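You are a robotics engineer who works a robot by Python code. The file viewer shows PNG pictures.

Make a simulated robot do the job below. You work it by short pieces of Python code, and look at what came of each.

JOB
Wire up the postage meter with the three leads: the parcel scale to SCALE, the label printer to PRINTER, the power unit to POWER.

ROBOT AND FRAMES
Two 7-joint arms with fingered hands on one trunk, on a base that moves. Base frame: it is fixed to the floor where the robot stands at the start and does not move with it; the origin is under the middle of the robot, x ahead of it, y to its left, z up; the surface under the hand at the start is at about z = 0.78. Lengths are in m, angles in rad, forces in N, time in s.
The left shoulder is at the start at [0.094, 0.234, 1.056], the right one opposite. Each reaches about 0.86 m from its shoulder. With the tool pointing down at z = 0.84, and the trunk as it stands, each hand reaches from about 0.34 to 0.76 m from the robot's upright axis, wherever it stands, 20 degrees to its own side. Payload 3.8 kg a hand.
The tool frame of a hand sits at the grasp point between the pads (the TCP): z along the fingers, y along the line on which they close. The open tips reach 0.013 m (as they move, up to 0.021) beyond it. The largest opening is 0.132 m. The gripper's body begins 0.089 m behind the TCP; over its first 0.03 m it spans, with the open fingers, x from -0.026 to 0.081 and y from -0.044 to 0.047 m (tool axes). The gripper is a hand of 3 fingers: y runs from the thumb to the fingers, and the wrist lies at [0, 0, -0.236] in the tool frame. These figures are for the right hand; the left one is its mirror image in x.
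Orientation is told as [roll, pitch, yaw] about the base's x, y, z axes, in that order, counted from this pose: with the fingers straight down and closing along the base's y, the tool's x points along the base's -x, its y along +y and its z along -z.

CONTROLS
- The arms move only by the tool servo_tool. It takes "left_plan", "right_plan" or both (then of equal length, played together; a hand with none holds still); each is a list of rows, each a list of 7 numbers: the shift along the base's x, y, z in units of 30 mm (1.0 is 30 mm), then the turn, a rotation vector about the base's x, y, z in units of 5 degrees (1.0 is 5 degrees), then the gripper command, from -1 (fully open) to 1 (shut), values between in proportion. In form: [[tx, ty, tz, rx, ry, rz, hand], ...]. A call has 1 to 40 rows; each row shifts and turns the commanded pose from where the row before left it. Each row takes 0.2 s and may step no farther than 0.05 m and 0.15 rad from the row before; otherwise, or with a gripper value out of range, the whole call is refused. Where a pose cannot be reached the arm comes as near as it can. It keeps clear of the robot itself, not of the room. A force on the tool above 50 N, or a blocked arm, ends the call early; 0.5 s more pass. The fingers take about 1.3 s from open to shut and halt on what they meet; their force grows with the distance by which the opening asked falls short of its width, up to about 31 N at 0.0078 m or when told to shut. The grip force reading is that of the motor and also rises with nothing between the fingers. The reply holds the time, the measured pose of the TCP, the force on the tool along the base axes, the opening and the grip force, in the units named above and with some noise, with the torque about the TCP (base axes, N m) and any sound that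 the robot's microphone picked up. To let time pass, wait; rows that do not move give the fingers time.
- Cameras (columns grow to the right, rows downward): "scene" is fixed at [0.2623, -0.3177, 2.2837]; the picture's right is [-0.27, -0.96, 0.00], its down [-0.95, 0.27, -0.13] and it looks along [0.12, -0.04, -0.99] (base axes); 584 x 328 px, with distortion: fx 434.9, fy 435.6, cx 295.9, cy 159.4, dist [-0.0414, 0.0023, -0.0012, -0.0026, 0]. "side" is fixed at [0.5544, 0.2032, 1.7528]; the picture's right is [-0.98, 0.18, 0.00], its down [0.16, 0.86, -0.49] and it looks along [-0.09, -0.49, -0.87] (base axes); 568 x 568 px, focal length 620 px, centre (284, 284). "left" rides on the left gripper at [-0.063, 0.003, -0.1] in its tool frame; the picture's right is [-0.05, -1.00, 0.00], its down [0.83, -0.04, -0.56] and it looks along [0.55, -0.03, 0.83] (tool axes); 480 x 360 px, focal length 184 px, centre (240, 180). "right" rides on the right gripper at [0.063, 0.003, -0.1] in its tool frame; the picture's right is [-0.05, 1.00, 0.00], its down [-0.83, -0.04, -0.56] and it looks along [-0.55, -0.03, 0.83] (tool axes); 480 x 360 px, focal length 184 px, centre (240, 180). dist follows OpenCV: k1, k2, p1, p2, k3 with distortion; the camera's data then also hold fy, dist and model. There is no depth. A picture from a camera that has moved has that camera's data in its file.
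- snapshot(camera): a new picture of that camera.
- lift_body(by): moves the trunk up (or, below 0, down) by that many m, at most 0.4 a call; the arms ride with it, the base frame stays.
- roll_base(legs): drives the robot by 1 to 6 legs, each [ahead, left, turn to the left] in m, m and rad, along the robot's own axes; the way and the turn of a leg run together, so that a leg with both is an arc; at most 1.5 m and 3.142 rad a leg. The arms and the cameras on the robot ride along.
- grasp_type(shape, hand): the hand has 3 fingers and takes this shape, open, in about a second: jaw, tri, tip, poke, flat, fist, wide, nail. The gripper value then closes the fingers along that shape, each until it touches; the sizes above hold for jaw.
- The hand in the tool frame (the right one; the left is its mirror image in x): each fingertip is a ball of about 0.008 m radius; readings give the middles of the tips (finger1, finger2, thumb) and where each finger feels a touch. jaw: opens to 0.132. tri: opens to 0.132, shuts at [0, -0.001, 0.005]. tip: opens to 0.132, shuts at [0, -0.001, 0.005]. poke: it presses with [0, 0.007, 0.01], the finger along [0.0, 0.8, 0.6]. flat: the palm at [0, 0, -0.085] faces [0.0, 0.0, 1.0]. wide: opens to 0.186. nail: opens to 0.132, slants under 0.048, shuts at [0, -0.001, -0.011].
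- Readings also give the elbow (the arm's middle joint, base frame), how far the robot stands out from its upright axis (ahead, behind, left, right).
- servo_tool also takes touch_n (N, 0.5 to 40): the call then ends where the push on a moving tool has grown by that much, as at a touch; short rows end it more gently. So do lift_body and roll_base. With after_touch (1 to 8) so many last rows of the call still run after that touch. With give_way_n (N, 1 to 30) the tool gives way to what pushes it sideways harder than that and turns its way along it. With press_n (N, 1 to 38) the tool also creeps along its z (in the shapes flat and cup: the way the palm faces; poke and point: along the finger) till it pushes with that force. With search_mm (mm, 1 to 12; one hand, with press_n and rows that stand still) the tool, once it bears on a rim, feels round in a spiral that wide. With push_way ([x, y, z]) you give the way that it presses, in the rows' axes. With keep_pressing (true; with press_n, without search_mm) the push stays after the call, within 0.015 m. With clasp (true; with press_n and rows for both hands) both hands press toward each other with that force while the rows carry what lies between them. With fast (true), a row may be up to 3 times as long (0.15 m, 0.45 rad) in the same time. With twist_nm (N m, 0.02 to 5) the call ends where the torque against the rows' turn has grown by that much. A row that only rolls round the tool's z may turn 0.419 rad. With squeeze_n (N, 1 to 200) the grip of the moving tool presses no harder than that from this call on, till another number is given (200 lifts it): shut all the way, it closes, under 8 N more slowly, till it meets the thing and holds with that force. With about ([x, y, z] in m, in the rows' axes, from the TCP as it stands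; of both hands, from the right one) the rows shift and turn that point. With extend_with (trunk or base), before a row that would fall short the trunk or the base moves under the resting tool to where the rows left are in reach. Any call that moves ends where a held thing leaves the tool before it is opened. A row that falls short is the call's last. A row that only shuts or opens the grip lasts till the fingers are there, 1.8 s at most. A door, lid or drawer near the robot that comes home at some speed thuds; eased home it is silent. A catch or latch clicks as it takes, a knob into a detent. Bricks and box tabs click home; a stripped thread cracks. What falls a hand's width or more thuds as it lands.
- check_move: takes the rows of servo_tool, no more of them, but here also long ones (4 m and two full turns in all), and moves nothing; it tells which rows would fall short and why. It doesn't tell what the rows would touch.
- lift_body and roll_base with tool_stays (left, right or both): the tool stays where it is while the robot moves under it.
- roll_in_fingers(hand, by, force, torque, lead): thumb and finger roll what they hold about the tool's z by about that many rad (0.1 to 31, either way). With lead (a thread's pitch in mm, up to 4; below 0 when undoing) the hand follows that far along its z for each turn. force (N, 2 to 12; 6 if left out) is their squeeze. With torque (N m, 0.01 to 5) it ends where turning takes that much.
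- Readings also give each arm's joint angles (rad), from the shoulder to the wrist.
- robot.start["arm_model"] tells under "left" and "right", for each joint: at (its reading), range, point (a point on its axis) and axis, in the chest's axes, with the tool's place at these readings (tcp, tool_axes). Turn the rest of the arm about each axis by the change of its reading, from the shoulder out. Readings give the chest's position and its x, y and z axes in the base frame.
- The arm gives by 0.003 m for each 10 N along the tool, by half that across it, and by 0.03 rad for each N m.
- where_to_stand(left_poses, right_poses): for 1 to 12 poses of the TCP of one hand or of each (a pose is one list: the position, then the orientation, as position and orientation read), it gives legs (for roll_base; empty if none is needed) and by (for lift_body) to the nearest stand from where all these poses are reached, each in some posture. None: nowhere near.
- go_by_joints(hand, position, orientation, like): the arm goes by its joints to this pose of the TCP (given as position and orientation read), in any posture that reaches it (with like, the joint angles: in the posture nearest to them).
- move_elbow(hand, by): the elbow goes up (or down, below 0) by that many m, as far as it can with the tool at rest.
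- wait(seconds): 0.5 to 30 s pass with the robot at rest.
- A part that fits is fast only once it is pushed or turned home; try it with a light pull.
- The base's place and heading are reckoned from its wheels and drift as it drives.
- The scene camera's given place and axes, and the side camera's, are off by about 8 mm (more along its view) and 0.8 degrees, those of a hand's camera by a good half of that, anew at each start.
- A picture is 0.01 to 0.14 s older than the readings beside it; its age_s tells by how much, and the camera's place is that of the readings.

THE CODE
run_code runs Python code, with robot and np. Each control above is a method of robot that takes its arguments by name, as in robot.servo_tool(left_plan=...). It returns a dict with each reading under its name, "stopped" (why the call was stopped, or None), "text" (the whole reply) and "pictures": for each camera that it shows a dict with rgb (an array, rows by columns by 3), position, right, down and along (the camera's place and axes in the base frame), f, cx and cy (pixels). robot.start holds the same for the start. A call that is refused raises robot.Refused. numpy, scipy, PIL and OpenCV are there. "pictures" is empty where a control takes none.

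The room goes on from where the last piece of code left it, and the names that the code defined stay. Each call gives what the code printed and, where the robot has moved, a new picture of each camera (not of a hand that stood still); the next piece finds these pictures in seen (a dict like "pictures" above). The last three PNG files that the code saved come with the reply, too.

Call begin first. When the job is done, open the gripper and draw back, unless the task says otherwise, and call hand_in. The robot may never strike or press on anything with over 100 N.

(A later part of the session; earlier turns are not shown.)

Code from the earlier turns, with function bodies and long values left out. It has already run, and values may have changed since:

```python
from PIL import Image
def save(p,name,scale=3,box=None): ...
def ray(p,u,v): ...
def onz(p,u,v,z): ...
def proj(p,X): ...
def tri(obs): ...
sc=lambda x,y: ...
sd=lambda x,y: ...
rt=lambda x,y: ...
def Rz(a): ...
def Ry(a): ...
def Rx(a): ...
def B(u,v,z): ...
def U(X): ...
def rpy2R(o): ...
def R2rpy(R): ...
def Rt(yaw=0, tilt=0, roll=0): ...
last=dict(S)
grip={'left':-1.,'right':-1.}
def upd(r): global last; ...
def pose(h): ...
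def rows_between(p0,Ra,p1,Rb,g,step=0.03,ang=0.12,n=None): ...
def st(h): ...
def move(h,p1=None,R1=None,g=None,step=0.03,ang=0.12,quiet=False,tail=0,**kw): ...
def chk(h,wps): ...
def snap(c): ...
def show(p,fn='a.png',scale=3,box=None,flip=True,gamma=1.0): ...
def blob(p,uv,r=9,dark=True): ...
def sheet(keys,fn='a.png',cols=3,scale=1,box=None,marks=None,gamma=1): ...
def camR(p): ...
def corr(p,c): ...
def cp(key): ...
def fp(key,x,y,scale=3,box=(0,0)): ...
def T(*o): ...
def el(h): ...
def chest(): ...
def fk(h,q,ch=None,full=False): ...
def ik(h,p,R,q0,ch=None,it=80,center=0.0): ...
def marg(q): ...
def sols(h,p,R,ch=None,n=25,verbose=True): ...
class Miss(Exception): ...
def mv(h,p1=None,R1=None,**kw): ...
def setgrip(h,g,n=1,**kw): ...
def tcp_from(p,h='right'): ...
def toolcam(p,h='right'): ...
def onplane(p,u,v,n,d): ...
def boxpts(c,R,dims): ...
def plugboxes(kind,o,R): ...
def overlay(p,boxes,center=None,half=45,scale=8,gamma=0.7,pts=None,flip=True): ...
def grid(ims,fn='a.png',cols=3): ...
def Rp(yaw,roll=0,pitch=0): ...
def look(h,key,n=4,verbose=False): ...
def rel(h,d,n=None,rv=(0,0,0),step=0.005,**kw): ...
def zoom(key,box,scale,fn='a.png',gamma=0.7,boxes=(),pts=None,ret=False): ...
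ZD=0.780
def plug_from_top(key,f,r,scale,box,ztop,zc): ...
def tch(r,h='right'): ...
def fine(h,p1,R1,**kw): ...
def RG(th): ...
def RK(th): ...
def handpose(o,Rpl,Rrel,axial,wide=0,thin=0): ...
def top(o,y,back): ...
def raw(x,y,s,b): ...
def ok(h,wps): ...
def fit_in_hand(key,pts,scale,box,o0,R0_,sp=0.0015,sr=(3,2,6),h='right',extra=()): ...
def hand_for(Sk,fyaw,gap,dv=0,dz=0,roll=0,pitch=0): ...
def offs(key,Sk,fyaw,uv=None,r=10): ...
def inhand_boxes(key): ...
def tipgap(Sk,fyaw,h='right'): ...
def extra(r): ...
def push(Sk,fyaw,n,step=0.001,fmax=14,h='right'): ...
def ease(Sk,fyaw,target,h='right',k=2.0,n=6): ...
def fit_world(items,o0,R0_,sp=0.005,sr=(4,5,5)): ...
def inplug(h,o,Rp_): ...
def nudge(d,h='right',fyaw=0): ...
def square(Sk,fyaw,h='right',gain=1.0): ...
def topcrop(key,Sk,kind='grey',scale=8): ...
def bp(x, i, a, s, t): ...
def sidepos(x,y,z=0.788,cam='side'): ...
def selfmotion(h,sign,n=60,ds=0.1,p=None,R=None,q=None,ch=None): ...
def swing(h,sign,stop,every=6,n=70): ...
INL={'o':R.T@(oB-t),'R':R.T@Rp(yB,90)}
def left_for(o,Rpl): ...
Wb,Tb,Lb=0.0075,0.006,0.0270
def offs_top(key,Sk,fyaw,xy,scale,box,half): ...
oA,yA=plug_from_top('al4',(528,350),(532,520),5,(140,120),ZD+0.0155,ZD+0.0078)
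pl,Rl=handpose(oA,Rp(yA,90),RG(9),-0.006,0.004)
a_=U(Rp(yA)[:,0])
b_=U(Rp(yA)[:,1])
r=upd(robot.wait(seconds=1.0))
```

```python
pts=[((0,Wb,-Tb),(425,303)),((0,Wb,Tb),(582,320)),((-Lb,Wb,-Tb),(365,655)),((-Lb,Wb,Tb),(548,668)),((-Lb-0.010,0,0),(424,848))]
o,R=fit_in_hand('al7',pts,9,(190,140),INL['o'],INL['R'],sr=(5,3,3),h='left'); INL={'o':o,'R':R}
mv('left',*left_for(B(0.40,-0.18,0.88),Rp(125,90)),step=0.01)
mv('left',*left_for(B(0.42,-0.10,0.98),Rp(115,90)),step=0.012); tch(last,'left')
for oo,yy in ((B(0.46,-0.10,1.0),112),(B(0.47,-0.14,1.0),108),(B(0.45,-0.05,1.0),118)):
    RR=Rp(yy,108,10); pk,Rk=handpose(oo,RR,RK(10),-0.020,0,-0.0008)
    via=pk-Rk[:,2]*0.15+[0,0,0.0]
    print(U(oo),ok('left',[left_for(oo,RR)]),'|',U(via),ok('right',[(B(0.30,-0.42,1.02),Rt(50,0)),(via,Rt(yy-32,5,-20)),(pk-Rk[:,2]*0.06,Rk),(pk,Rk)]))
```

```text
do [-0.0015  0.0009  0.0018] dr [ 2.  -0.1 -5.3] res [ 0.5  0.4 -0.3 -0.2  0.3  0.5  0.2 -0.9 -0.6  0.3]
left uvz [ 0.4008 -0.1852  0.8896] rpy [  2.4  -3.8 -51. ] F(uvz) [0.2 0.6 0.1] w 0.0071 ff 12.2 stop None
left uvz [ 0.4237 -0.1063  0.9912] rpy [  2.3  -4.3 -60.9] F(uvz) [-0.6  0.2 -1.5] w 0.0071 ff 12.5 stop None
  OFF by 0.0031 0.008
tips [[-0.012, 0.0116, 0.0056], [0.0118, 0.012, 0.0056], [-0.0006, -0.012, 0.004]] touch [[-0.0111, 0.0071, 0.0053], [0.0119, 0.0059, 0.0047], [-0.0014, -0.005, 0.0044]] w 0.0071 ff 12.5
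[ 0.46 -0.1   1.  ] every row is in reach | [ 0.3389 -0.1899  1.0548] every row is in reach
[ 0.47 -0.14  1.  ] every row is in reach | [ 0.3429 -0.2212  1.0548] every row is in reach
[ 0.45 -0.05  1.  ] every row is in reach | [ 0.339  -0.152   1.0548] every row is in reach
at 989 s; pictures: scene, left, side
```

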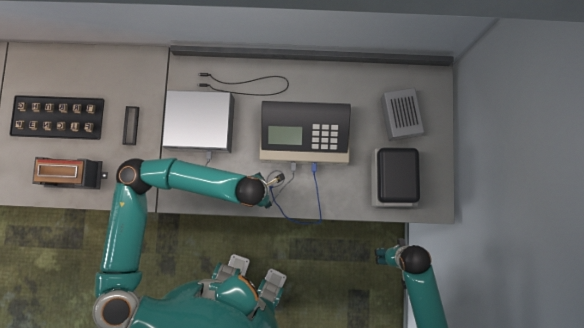

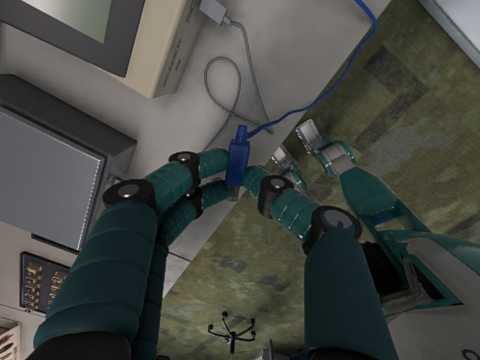

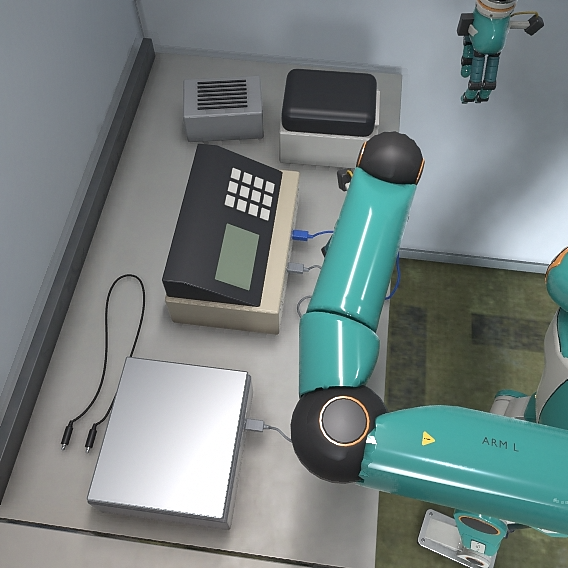

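```python
r=move('left',*left_for(B(0.45,0.05,0.98),Rp(105,90)),step=0.015,touch_n=3)
r=move('left',*left_for(B(0.45,0.19,0.97),Rp(100,90)),step=0.008,touch_n=3); tch(last,'left')
look('left','al8',2)
zoom('al8',(80,100,380,360),3,'a.png')
```

```text
left uvz [0.4503 0.0442 0.9872] rpy [  2.4  -3.9 -71.6] F(uvz) [1.1 1.  0.6] w 0.0071 ff 12.3 stop None
left uvz [0.4491 0.183  0.9795] rpy [  1.9  -4.1 -75.7] F(uvz) [0.5 0.2 0.1] w 0.0071 ff 12.0 stop None
tips [[-0.012, 0.0116, 0.0056], [0.0118, 0.012, 0.0056], [-0.0006, -0.012, 0.004]] touch [[-0.0106, 0.0071, 0.0051], [0.0116, 0.006, 0.0043], [-0.0015, -0.0052, 0.0036]] w 0.0071 ff 12.0
at 1003 s; pictures: scene, left, side, a.png
```

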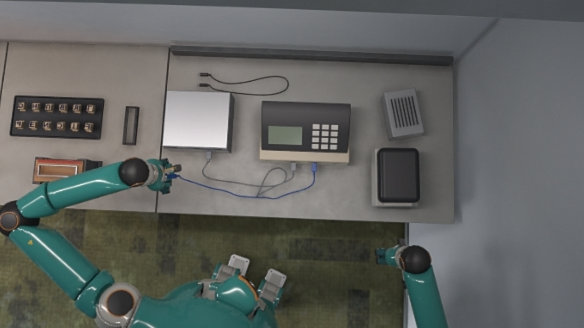

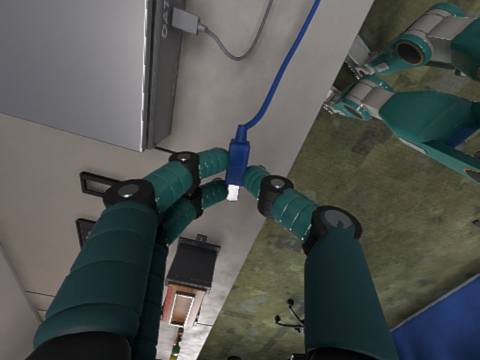

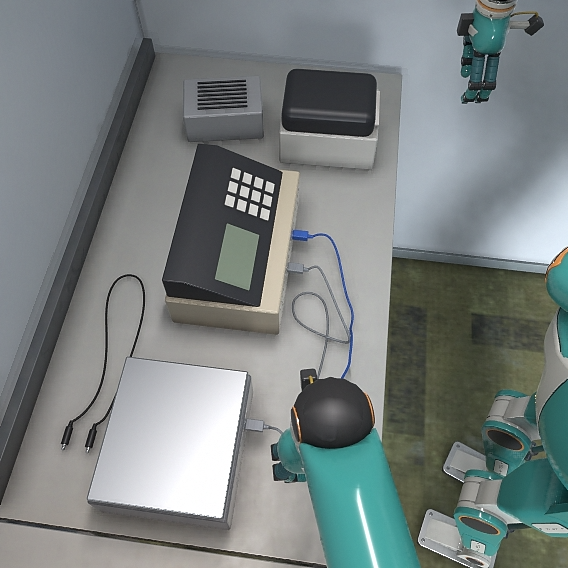

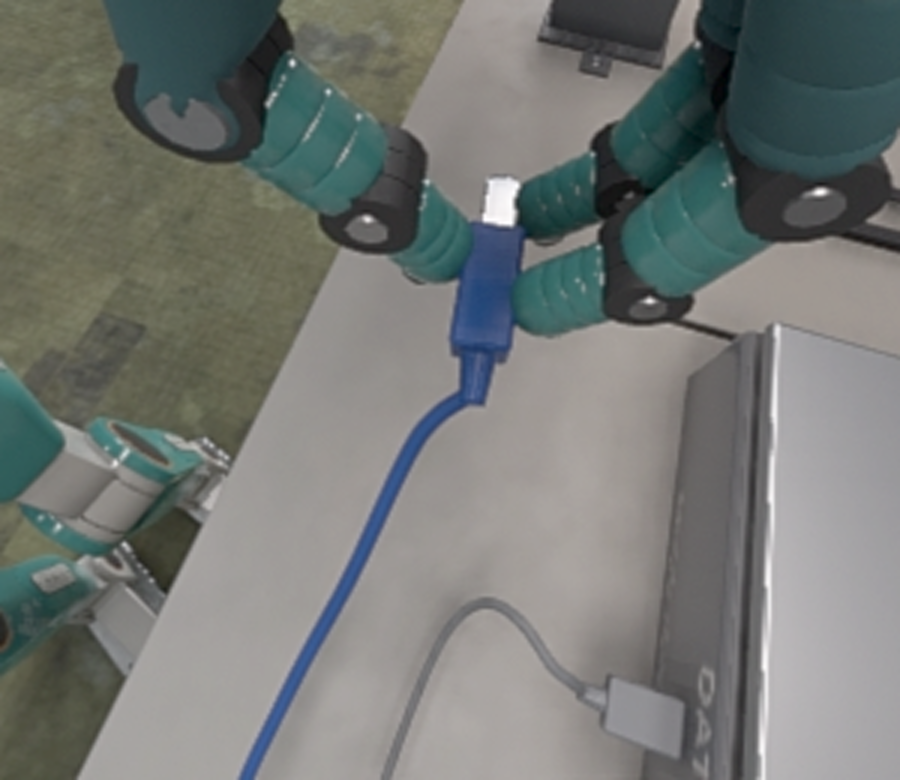

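```python
for oo,yy in ((B(0.45,-0.02,0.97),118),(B(0.45,0.03,0.97),122),(B(0.45,0.08,0.97),126),(B(0.47,0.12,0.97),130)):
    RR=Rp(yy,108,10); pk,Rk=handpose(oo,RR,RK(10),-0.020,0,-0.0008)
    via=pk-Rk[:,2]*0.15+[0,0,0.0]
    print(U(oo),ok('left',[left_for(oo,RR)]),'|',U(via),ok('right',[(B(0.30,-0.42,1.02),Rt(50,0)),(via,Rt(yy-32,5,-20)),(pk-Rk[:,2]*0.06,Rk),(pk,Rk)]))
```

```text
[ 0.45 -0.02  0.97] every row is in reach | [ 0.339  -0.122   1.0248] every row is in reach
[0.45 0.03 0.97] every row is in reach | [ 0.3464 -0.0795  1.0248] every row is in reach
[0.45 0.08 0.97] every row is in reach | [ 0.3543 -0.0365  1.0248] every row is in reach
[0.47 0.12 0.97] every row is in reach | [ 0.3826 -0.0029  1.0248] every row is in reach
at 1003 s; pictures: scene, side
```

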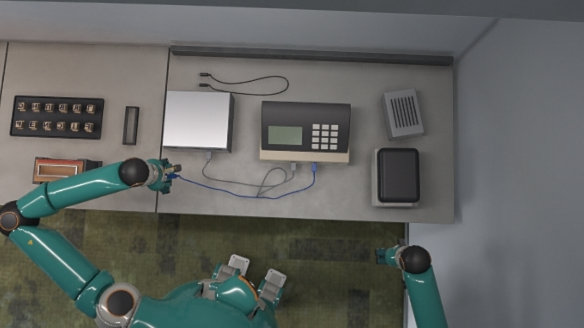

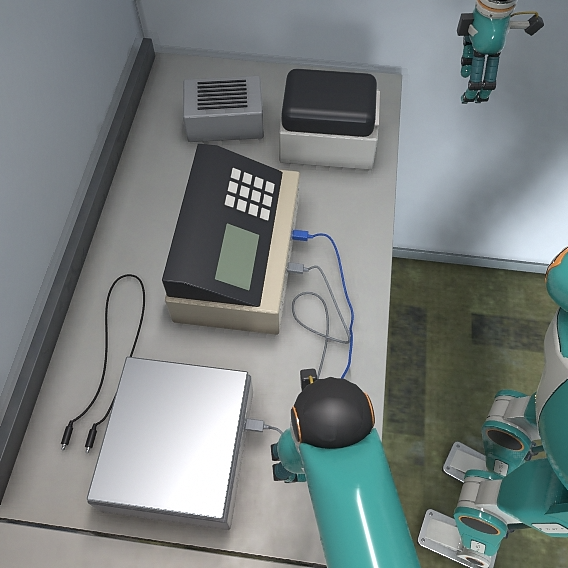

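```python
oH2=B(0.45,0.12,0.96); RH2=Rp(123,108,10)
pk,Rk=handpose(oH2,RH2,RK(10),-0.020,0,-0.0008); via=pk-Rk[:,2]*0.15
res=ok('right',[(B(0.30,-0.42,1.02),Rt(50,0)),(via,Rt(91,5,-20)),(pk-Rk[:,2]*0.06,Rk),(pk,Rk)]); print(res)
assert 'every' in res
mv('left',*left_for(oH2,RH2),step=0.01,ang=0.06); tch(last,'left')
grip['right']=0.45
mv('right',B(0.30,-0.42,1.02),Rt(50,0))
mv('right',via,Rt(91,5,-20)); el('right')
mv('right',pk-Rk[:,2]*0.06,Rk,step=0.015); el('right')
look('right','ha0',3); look('left','hla0',2)
t,R=pose('left'); oP=t+R@INL['o']; RP=R@INL['R']
zoom('ha0',(160,120,320,290),6,'a.png',boxes=plugboxes('blue',oP,RP))
zoom('hla0',(160,120,320,290),6,'b.png',boxes=plugboxes('blue',oP,RP))
```

```text
every row is in reach
left uvz [0.4544 0.1182 0.9711] rpy [-16.7 -12.5 -52.6] F(uvz) [ 0.3 -0.3 -0.9] w 0.0071 ff 12.5 stop None
tips [[-0.012, 0.0116, 0.0056], [0.0118, 0.012, 0.0056], [-0.0006, -0.012, 0.004]] touch [[-0.0105, 0.0067, 0.0055], [0.013, 0.0062, 0.0053], [-0.0005, -0.0052, 0.0042]] w 0.0071 ff 12.5
right uvz [ 0.301  -0.4199  1.0203] rpy [-0.2 -0.1 50. ] F(uvz) [-0.3  1.   0. ] w 0.0373 ff 0.1 stop None
right uvz [0.3492 0.0095 1.0152] rpy [-19.7  -4.9  90.4] F(uvz) [ 0.1  0.1 -0.3] w 0.0373 ff 0.1 stop None
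right elbow [ 0.267  -0.3074  1.2035] [1.731, 0.347, -1.162, 1.984, 1.286, -1.607, -1.494]
right uvz [0.4132 0.0613 0.9842] rpy [-70.8   7.1 133.3] F(uvz) [-0.   0.4  0.3] w 0.0372 ff 0.2 stop None
right elbow [ 0.2335 -0.3783  1.1214] [1.454, 0.503, -1.541, 2.129, -0.038, -0.904, -1.759]
at 1016 s; pictures: scene, right, left, side, a.png, b.png
```

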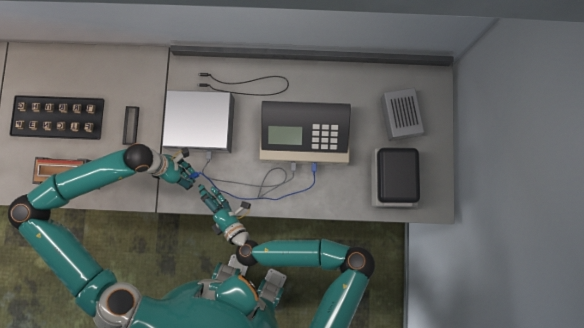

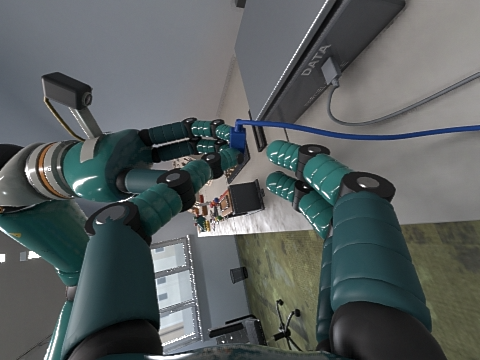

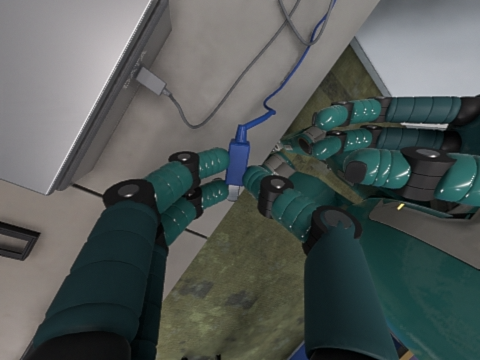

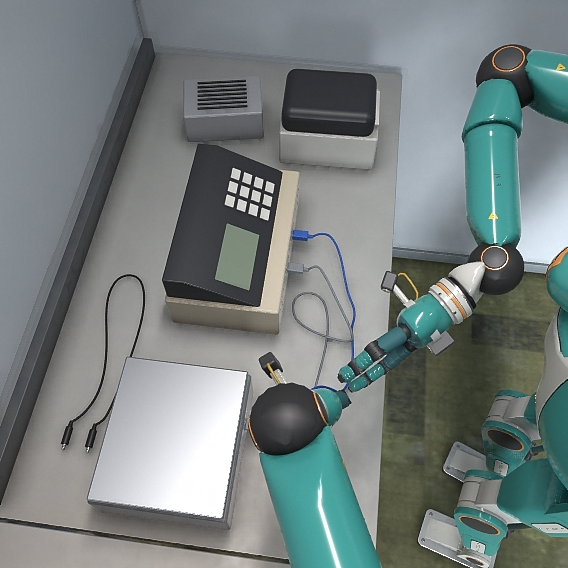

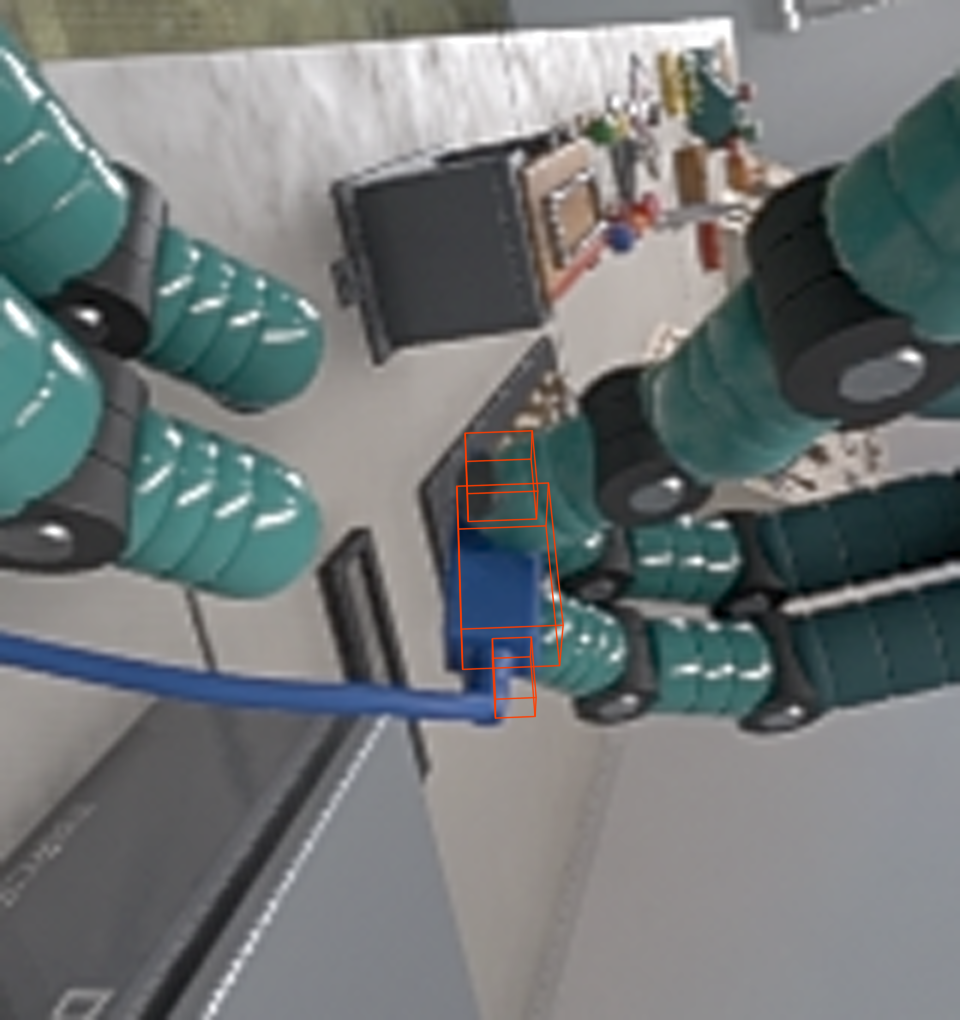

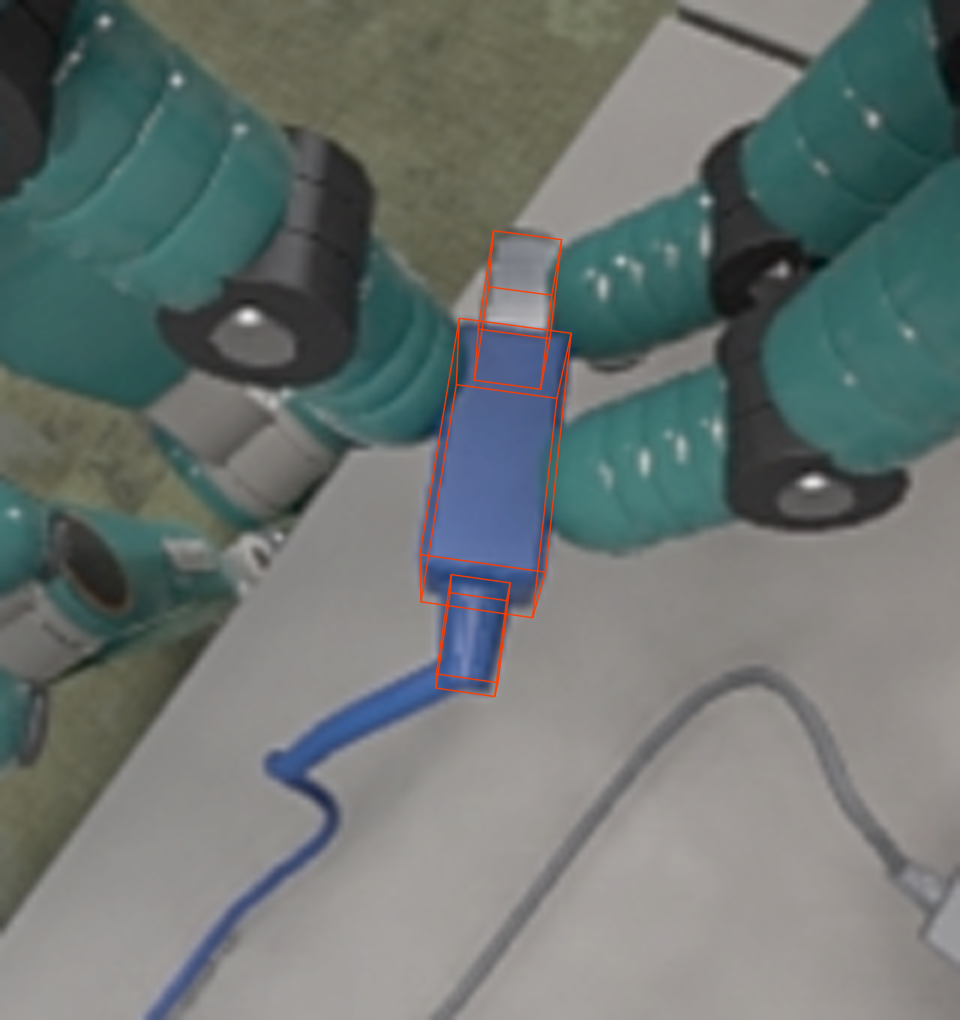

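```python
items=[('ha0',6,(160,120),[((-Lb,-Wb,-Tb),(446,628)),((-Lb,Wb,-Tb),(540,625)),((-Lb,-Wb,Tb),(447,670)),((-Lb-0.010,0,0),(486,703))]),
       ('hla0',6,(160,120),[((0,Wb,-Tb),(460,322)),((0,Wb,Tb),(570,335)),((-Lb,Wb,-Tb),(422,558)),((-Lb,Wb,Tb),(545,570)),((-Lb-0.010,0,0),(464,680))])]
oP,RP=fit_world(items,oP,RP)
t,R=pose('left'); INL={'o':R.T@(oP-t),'R':R.T@RP}
pk,Rk=handpose(oP,RP,RK(10),-0.020,0,-0.0008)
grip['right']=0.5
mv('right',pk-Rk[:,2]*0.024,Rk,step=0.008)
look('right','ha1',3); look('left','hla1',2)
t,R=pose('left'); oP=t+R@INL['o']; RP=R@INL['R']
a=zoom('ha1',(170,140,310,280),6,ret=True,boxes=plugboxes('blue',oP,RP))
b=zoom('hla1',(150,130,290,270),6,ret=True,boxes=plugboxes('blue',oP,RP))
Image.fromarray(np.hstack([a,b])).save('a.png')
print(inplug('right',oP,RP)); print(inplug('left',oP,RP))
```

```text
do [ 0.0009 -0.0017  0.0003] dr [-1.8 -0.1  2.4] res [ 0.5  0.7 -0.2  0.5 -0.1  1.2 -1.2  0.1 -0.2 -0.4  0.2 -0.4 -0.2  0.   0.5 -0.6 -0.8 -0.4]
right uvz [0.4378 0.0884 0.9723] rpy [-73.    4.7 131.6] F(uvz) [ 0.4 -1.3  0.3] w 0.0322 ff 0.1 stop None
[array([-35.9, -22.7, -23.8]), array([-11.2, -23.1, -26.1]), array([-23.9,  27.8, -27. ])]
[array([-17.6,   6.7,  12.4]), array([6. , 4.6, 9.9]), array([ -7.1,   7.2, -12.5])]
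at 1020 s; pictures: scene, right, side, a.png
```

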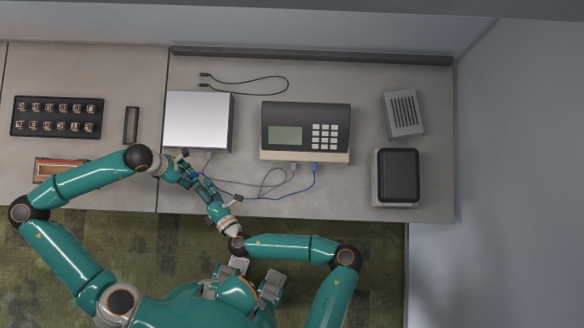

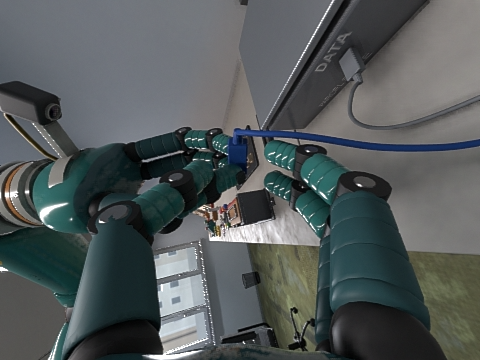

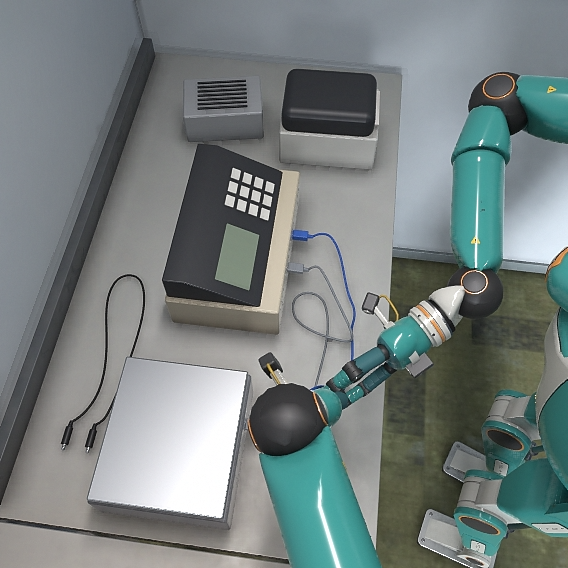

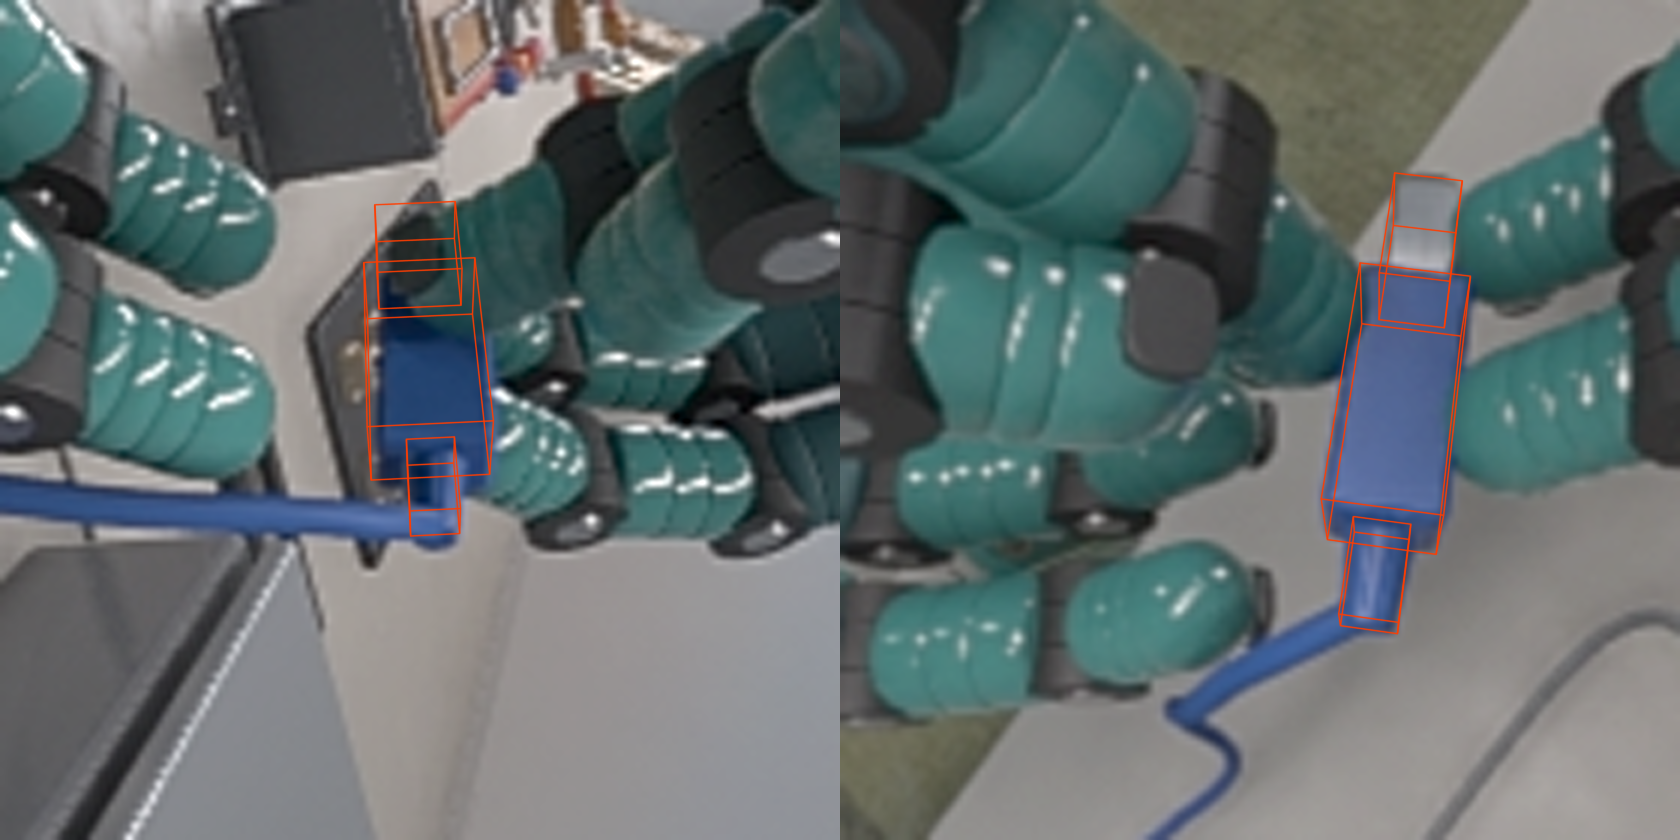

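```python
pk,Rk=handpose(oP,RP,RK(10),-0.0195,0,-0.0008)
r=move('right',pk,Rk,step=0.004,touch_n=2.5); tch(r); tch(r,'left')
look('right','ha2',2); look('left','hla2',2)
t,R=pose('left'); oP=t+R@INL['o']; RP=R@INL['R']
print(inplug('right',oP,RP)); print(inplug('left',oP,RP))
a=zoom('ha2',(170,130,310,270),6,ret=True,boxes=plugboxes('blue',oP,RP))
b=zoom('hla2',(170,140,310,280),6,ret=True,boxes=plugboxes('blue',oP,RP))
Image.fromarray(np.hstack([a,b])).save('a.png')
```

```text
right uvz [0.4568 0.1043 0.9608] rpy [-73.1   4.7 131.6] F(uvz) [-0.5 -2.3  0. ] w 0.0327 ff 0.1 stop None
tips [[0.012, 0.0246, 0.0048], [-0.0127, 0.025, 0.0068], [-0.0004, -0.0259, 0.0039]] touch [None, None, [-0.0082, -0.0317, -0.0172]] w 0.0327 ff 0.1
tips [[-0.0116, 0.0117, 0.0067], [0.0124, 0.0123, 0.005], [0.0003, -0.0115, 0.004]] touch [[-0.0107, 0.007, 0.0043], [0.0121, 0.0057, 0.0048], [-0.0002, -0.005, 0.0041]] w 0.0062 ff 12.2
[array([-31. , -26.1,   2.8]), array([ -6.4, -26.4,   0.4]), array([-19.3,  24.5,  -0.4])]
[array([-17.5,   5.9,  11.5]), array([ 6.5,  5. , 10.4]), array([ -7.1,   7.2, -12.5])]
at 1024 s; pictures: scene, right, side, a.png
```

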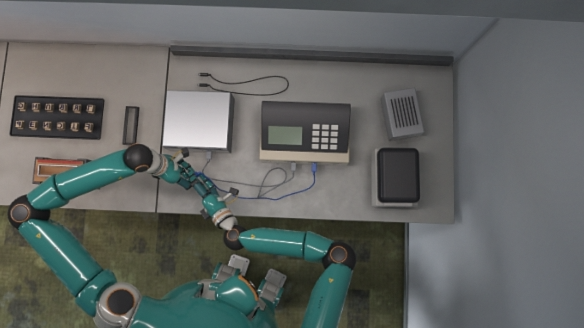

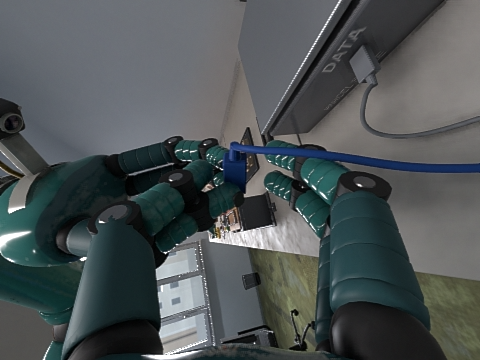

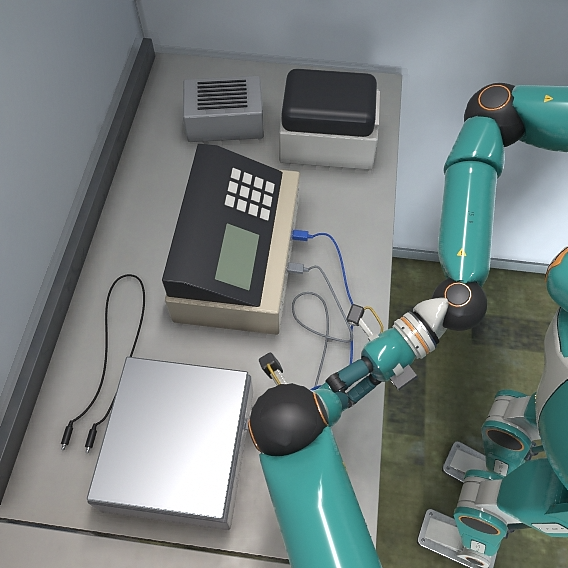

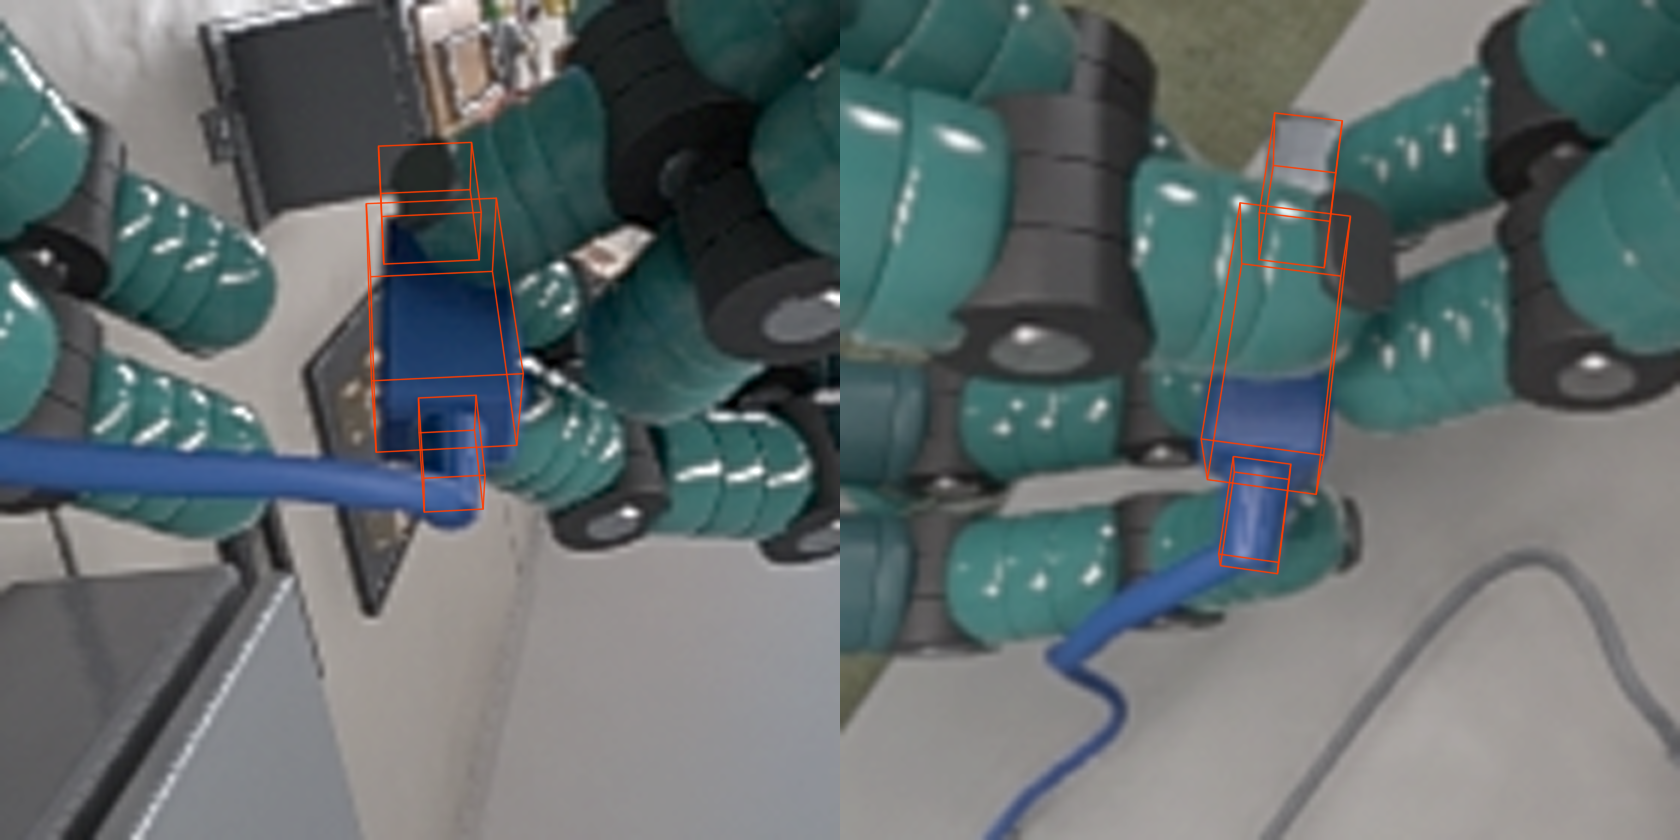

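```python
r=setgrip('right',0.7,2,squeeze_n=8); tch(r)
r=setgrip('right',1.0,3,squeeze_n=8); st('right'); tch(r); tch(r,'left')
r=setgrip('right',1.0,3,squeeze_n=14); st('right'); tch(r); tch(r,'left')
look('right','ha3',2); look('left','hla3',2)
t,R=pose('left'); oP=t+R@INL['o']; RP=R@INL['R']
print(inplug('right',oP,RP)); print(inplug('left',oP,RP))
a=zoom('ha3',(170,130,310,270),6,ret=True,boxes=plugboxes('blue',oP,RP))
b=zoom('hla3',(170,140,310,280),6,ret=True,boxes=plugboxes('blue',oP,RP))
Image.fromarray(np.hstack([a,b])).save('a.png')
```

```text
tips [[0.012, 0.0175, 0.0046], [-0.0116, 0.0178, 0.0053], [0.0, -0.0214, 0.0041]] touch [None, None, [-0.0082, -0.0278, -0.0151]] w 0.0214 ff 0.0
right uvz [0.4574 0.1039 0.9607] rpy [-73.    4.6 131.6] F(uvz) [ 1.5 -1.7  2.8] w 0.0084 ff 8.6 stop None
tips [[0.0124, 0.0124, 0.0063], [-0.0127, 0.0111, 0.0052], [0.0001, -0.0159, 0.005]] touch [[0.0112, 0.0064, 0.0061], [-0.0111, 0.0053, 0.0059], [0.0002, -0.0098, 0.0031]] w 0.0084 ff 8.6
tips [[-0.0116, 0.0117, 0.0067], [0.0124, 0.0123, 0.005], [0.0003, -0.0115, 0.004]] touch [[-0.0114, 0.0076, 0.0051], [0.0118, 0.0056, 0.0046], [-0.0009, -0.0063, 0.0039]] w 0.0062 ff 11.7
right uvz [0.4575 0.104  0.9607] rpy [-73.    4.6 131.6] F(uvz) [ 2.  -1.2  2.7] w 0.0088 ff 13.8 stop None
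tips [[0.0118, 0.0117, 0.0045], [-0.0127, 0.0111, 0.0052], [0.0001, -0.0153, 0.0041]] touch [[0.0115, 0.0059, 0.0063], [-0.011, 0.0049, 0.0054], [0.0006, -0.0089, 0.0036]] w 0.0088 ff 13.8
tips [[-0.0116, 0.0117, 0.0067], [0.0124, 0.0123, 0.005], [0.0003, -0.0115, 0.004]] touch [[-0.0108, 0.0064, 0.0047], [0.0122, 0.0059, 0.0053], [-0.0007, -0.0062, 0.0028]] w 0.0062 ff 11.5
[array([-30.3, -12.6,   1.9]), array([ -6. , -11.8,  -1.7]), array([-19. ,  14.5,  -0.5])]
[array([-17.5,   5.9,  11.5]), array([ 6.5,  5. , 10.4]), array([ -7.1,   7.2, -12.5])]
at 1030 s; pictures: scene, right, side, a.png
```

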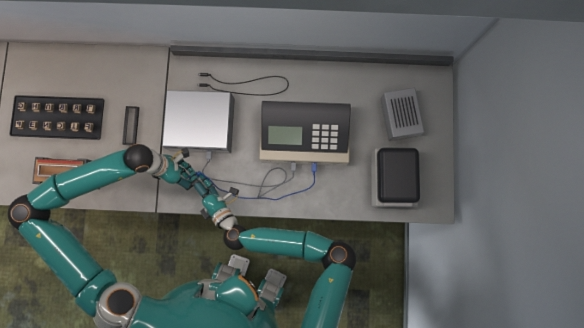

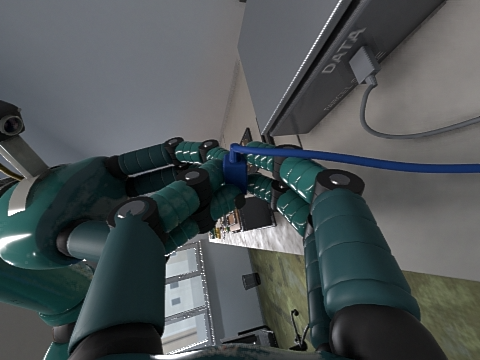

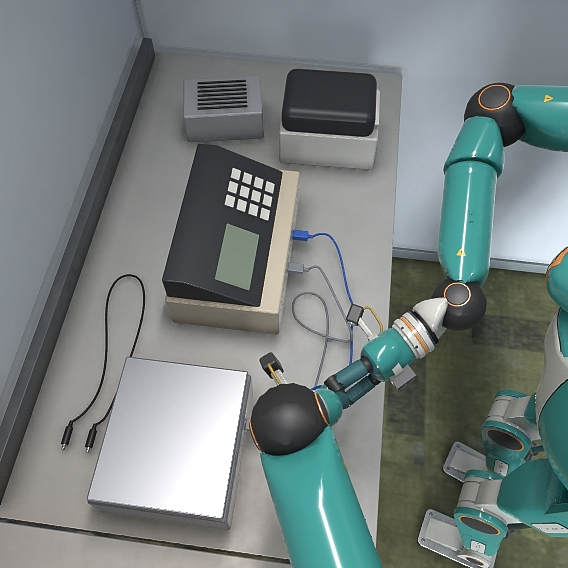

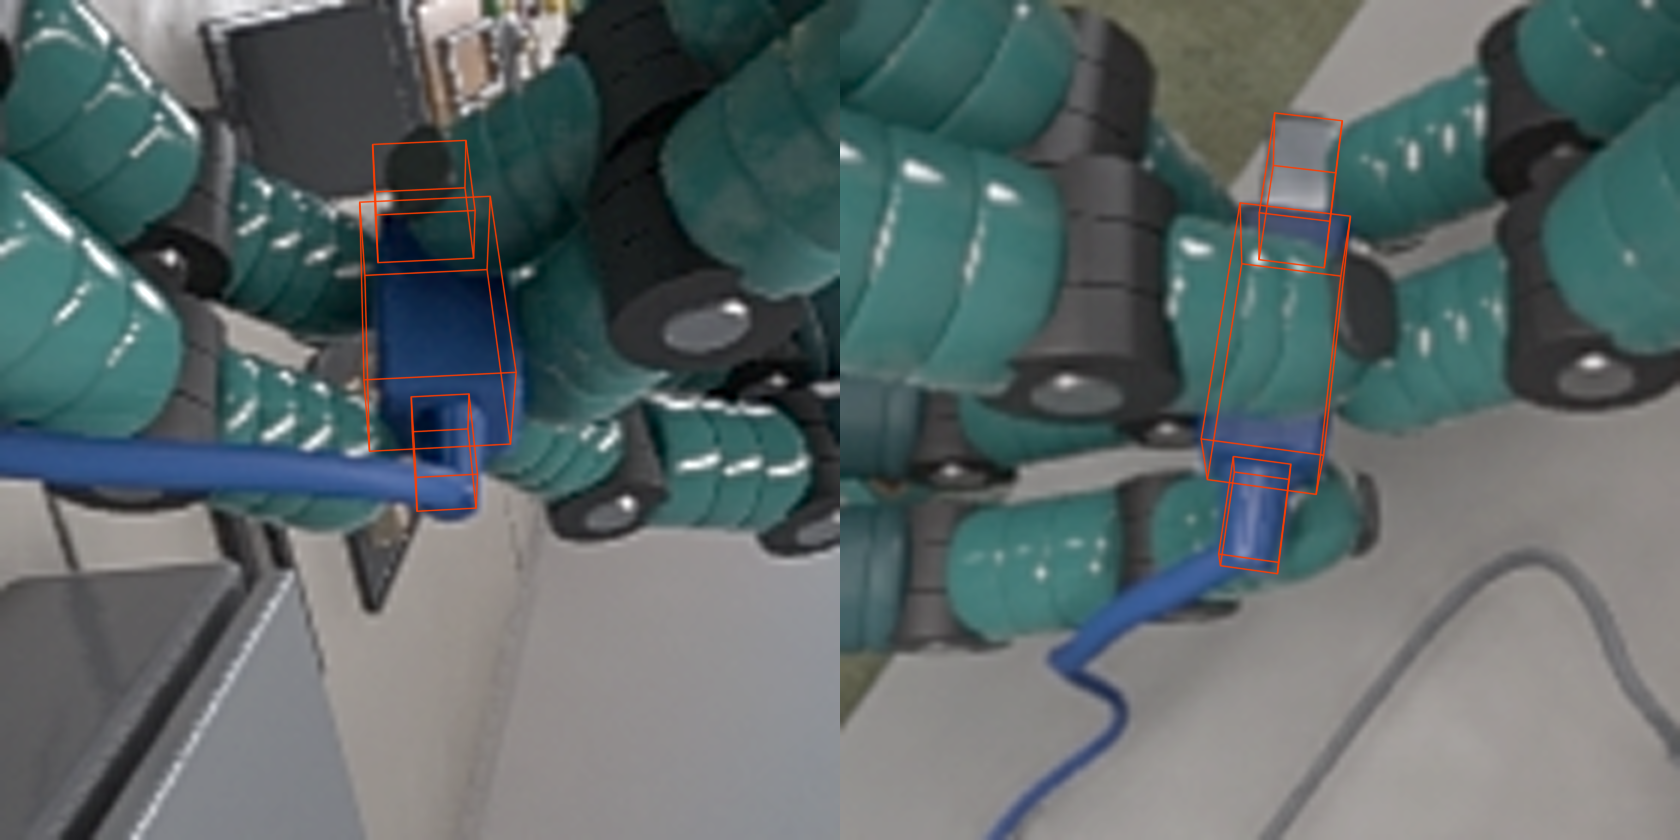

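```python
r=setgrip('left',0.72,3); st('left'); tch(r,'left'); tch(r)
t,R=pose('left')
r=move('left',t+RP[:,0]*0.035,R,step=0.004,touch_n=4); tch(r,'left'); tch(r)
look('right','ha4',3); look('left','hla4',2)
a=zoom('ha4',(170,130,310,270),6,ret=True,boxes=plugboxes('blue',oP,RP))
b=zoom('hla4',(170,180,310,320),6,ret=True,boxes=plugboxes('blue',oP,RP))
Image.fromarray(np.hstack([a,b])).save('a.png')
```

```text
left uvz [0.4536 0.1201 0.9691] rpy [-16.6 -12.6 -52.2] F(uvz) [-0.2  2.5 -2.1] w 0.0183 ff 0.2 stop None
tips [[-0.0125, 0.0175, 0.0061], [0.0119, 0.0173, 0.0049], [0.0001, -0.0197, 0.0037]] touch [None, None, [-0.0075, -0.0268, -0.0155]] w 0.0183 ff 0.2
tips [[0.0116, 0.0123, 0.0073], [-0.0127, 0.0111, 0.0052], [0.0001, -0.0153, 0.0041]] touch [[0.0122, 0.0062, 0.0057], [-0.0106, 0.0058, 0.0053], [0.0002, -0.0089, 0.0049]] w 0.0082 ff 13.9
left uvz [0.4358 0.1479 0.9665] rpy [-16.6 -12.5 -52.2] F(uvz) [ 0.4 -0.1 -0.1] w 0.0178 ff 0.2 stop None
tips [[-0.0125, 0.0175, 0.0061], [0.0119, 0.0173, 0.0049], [0.0001, -0.0197, 0.0037]] touch None w 0.0178 ff 0.2
tips [[0.0116, 0.0123, 0.0073], [-0.0127, 0.0111, 0.0052], [-0.0002, -0.0143, 0.0049]] touch [[0.0111, 0.0065, 0.0061], [-0.0111, 0.0064, 0.0048], [-0.0003, -0.0086, 0.0051]] w 0.0083 ff 13.9
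at 1036 s; pictures: scene, left, side, a.png
```

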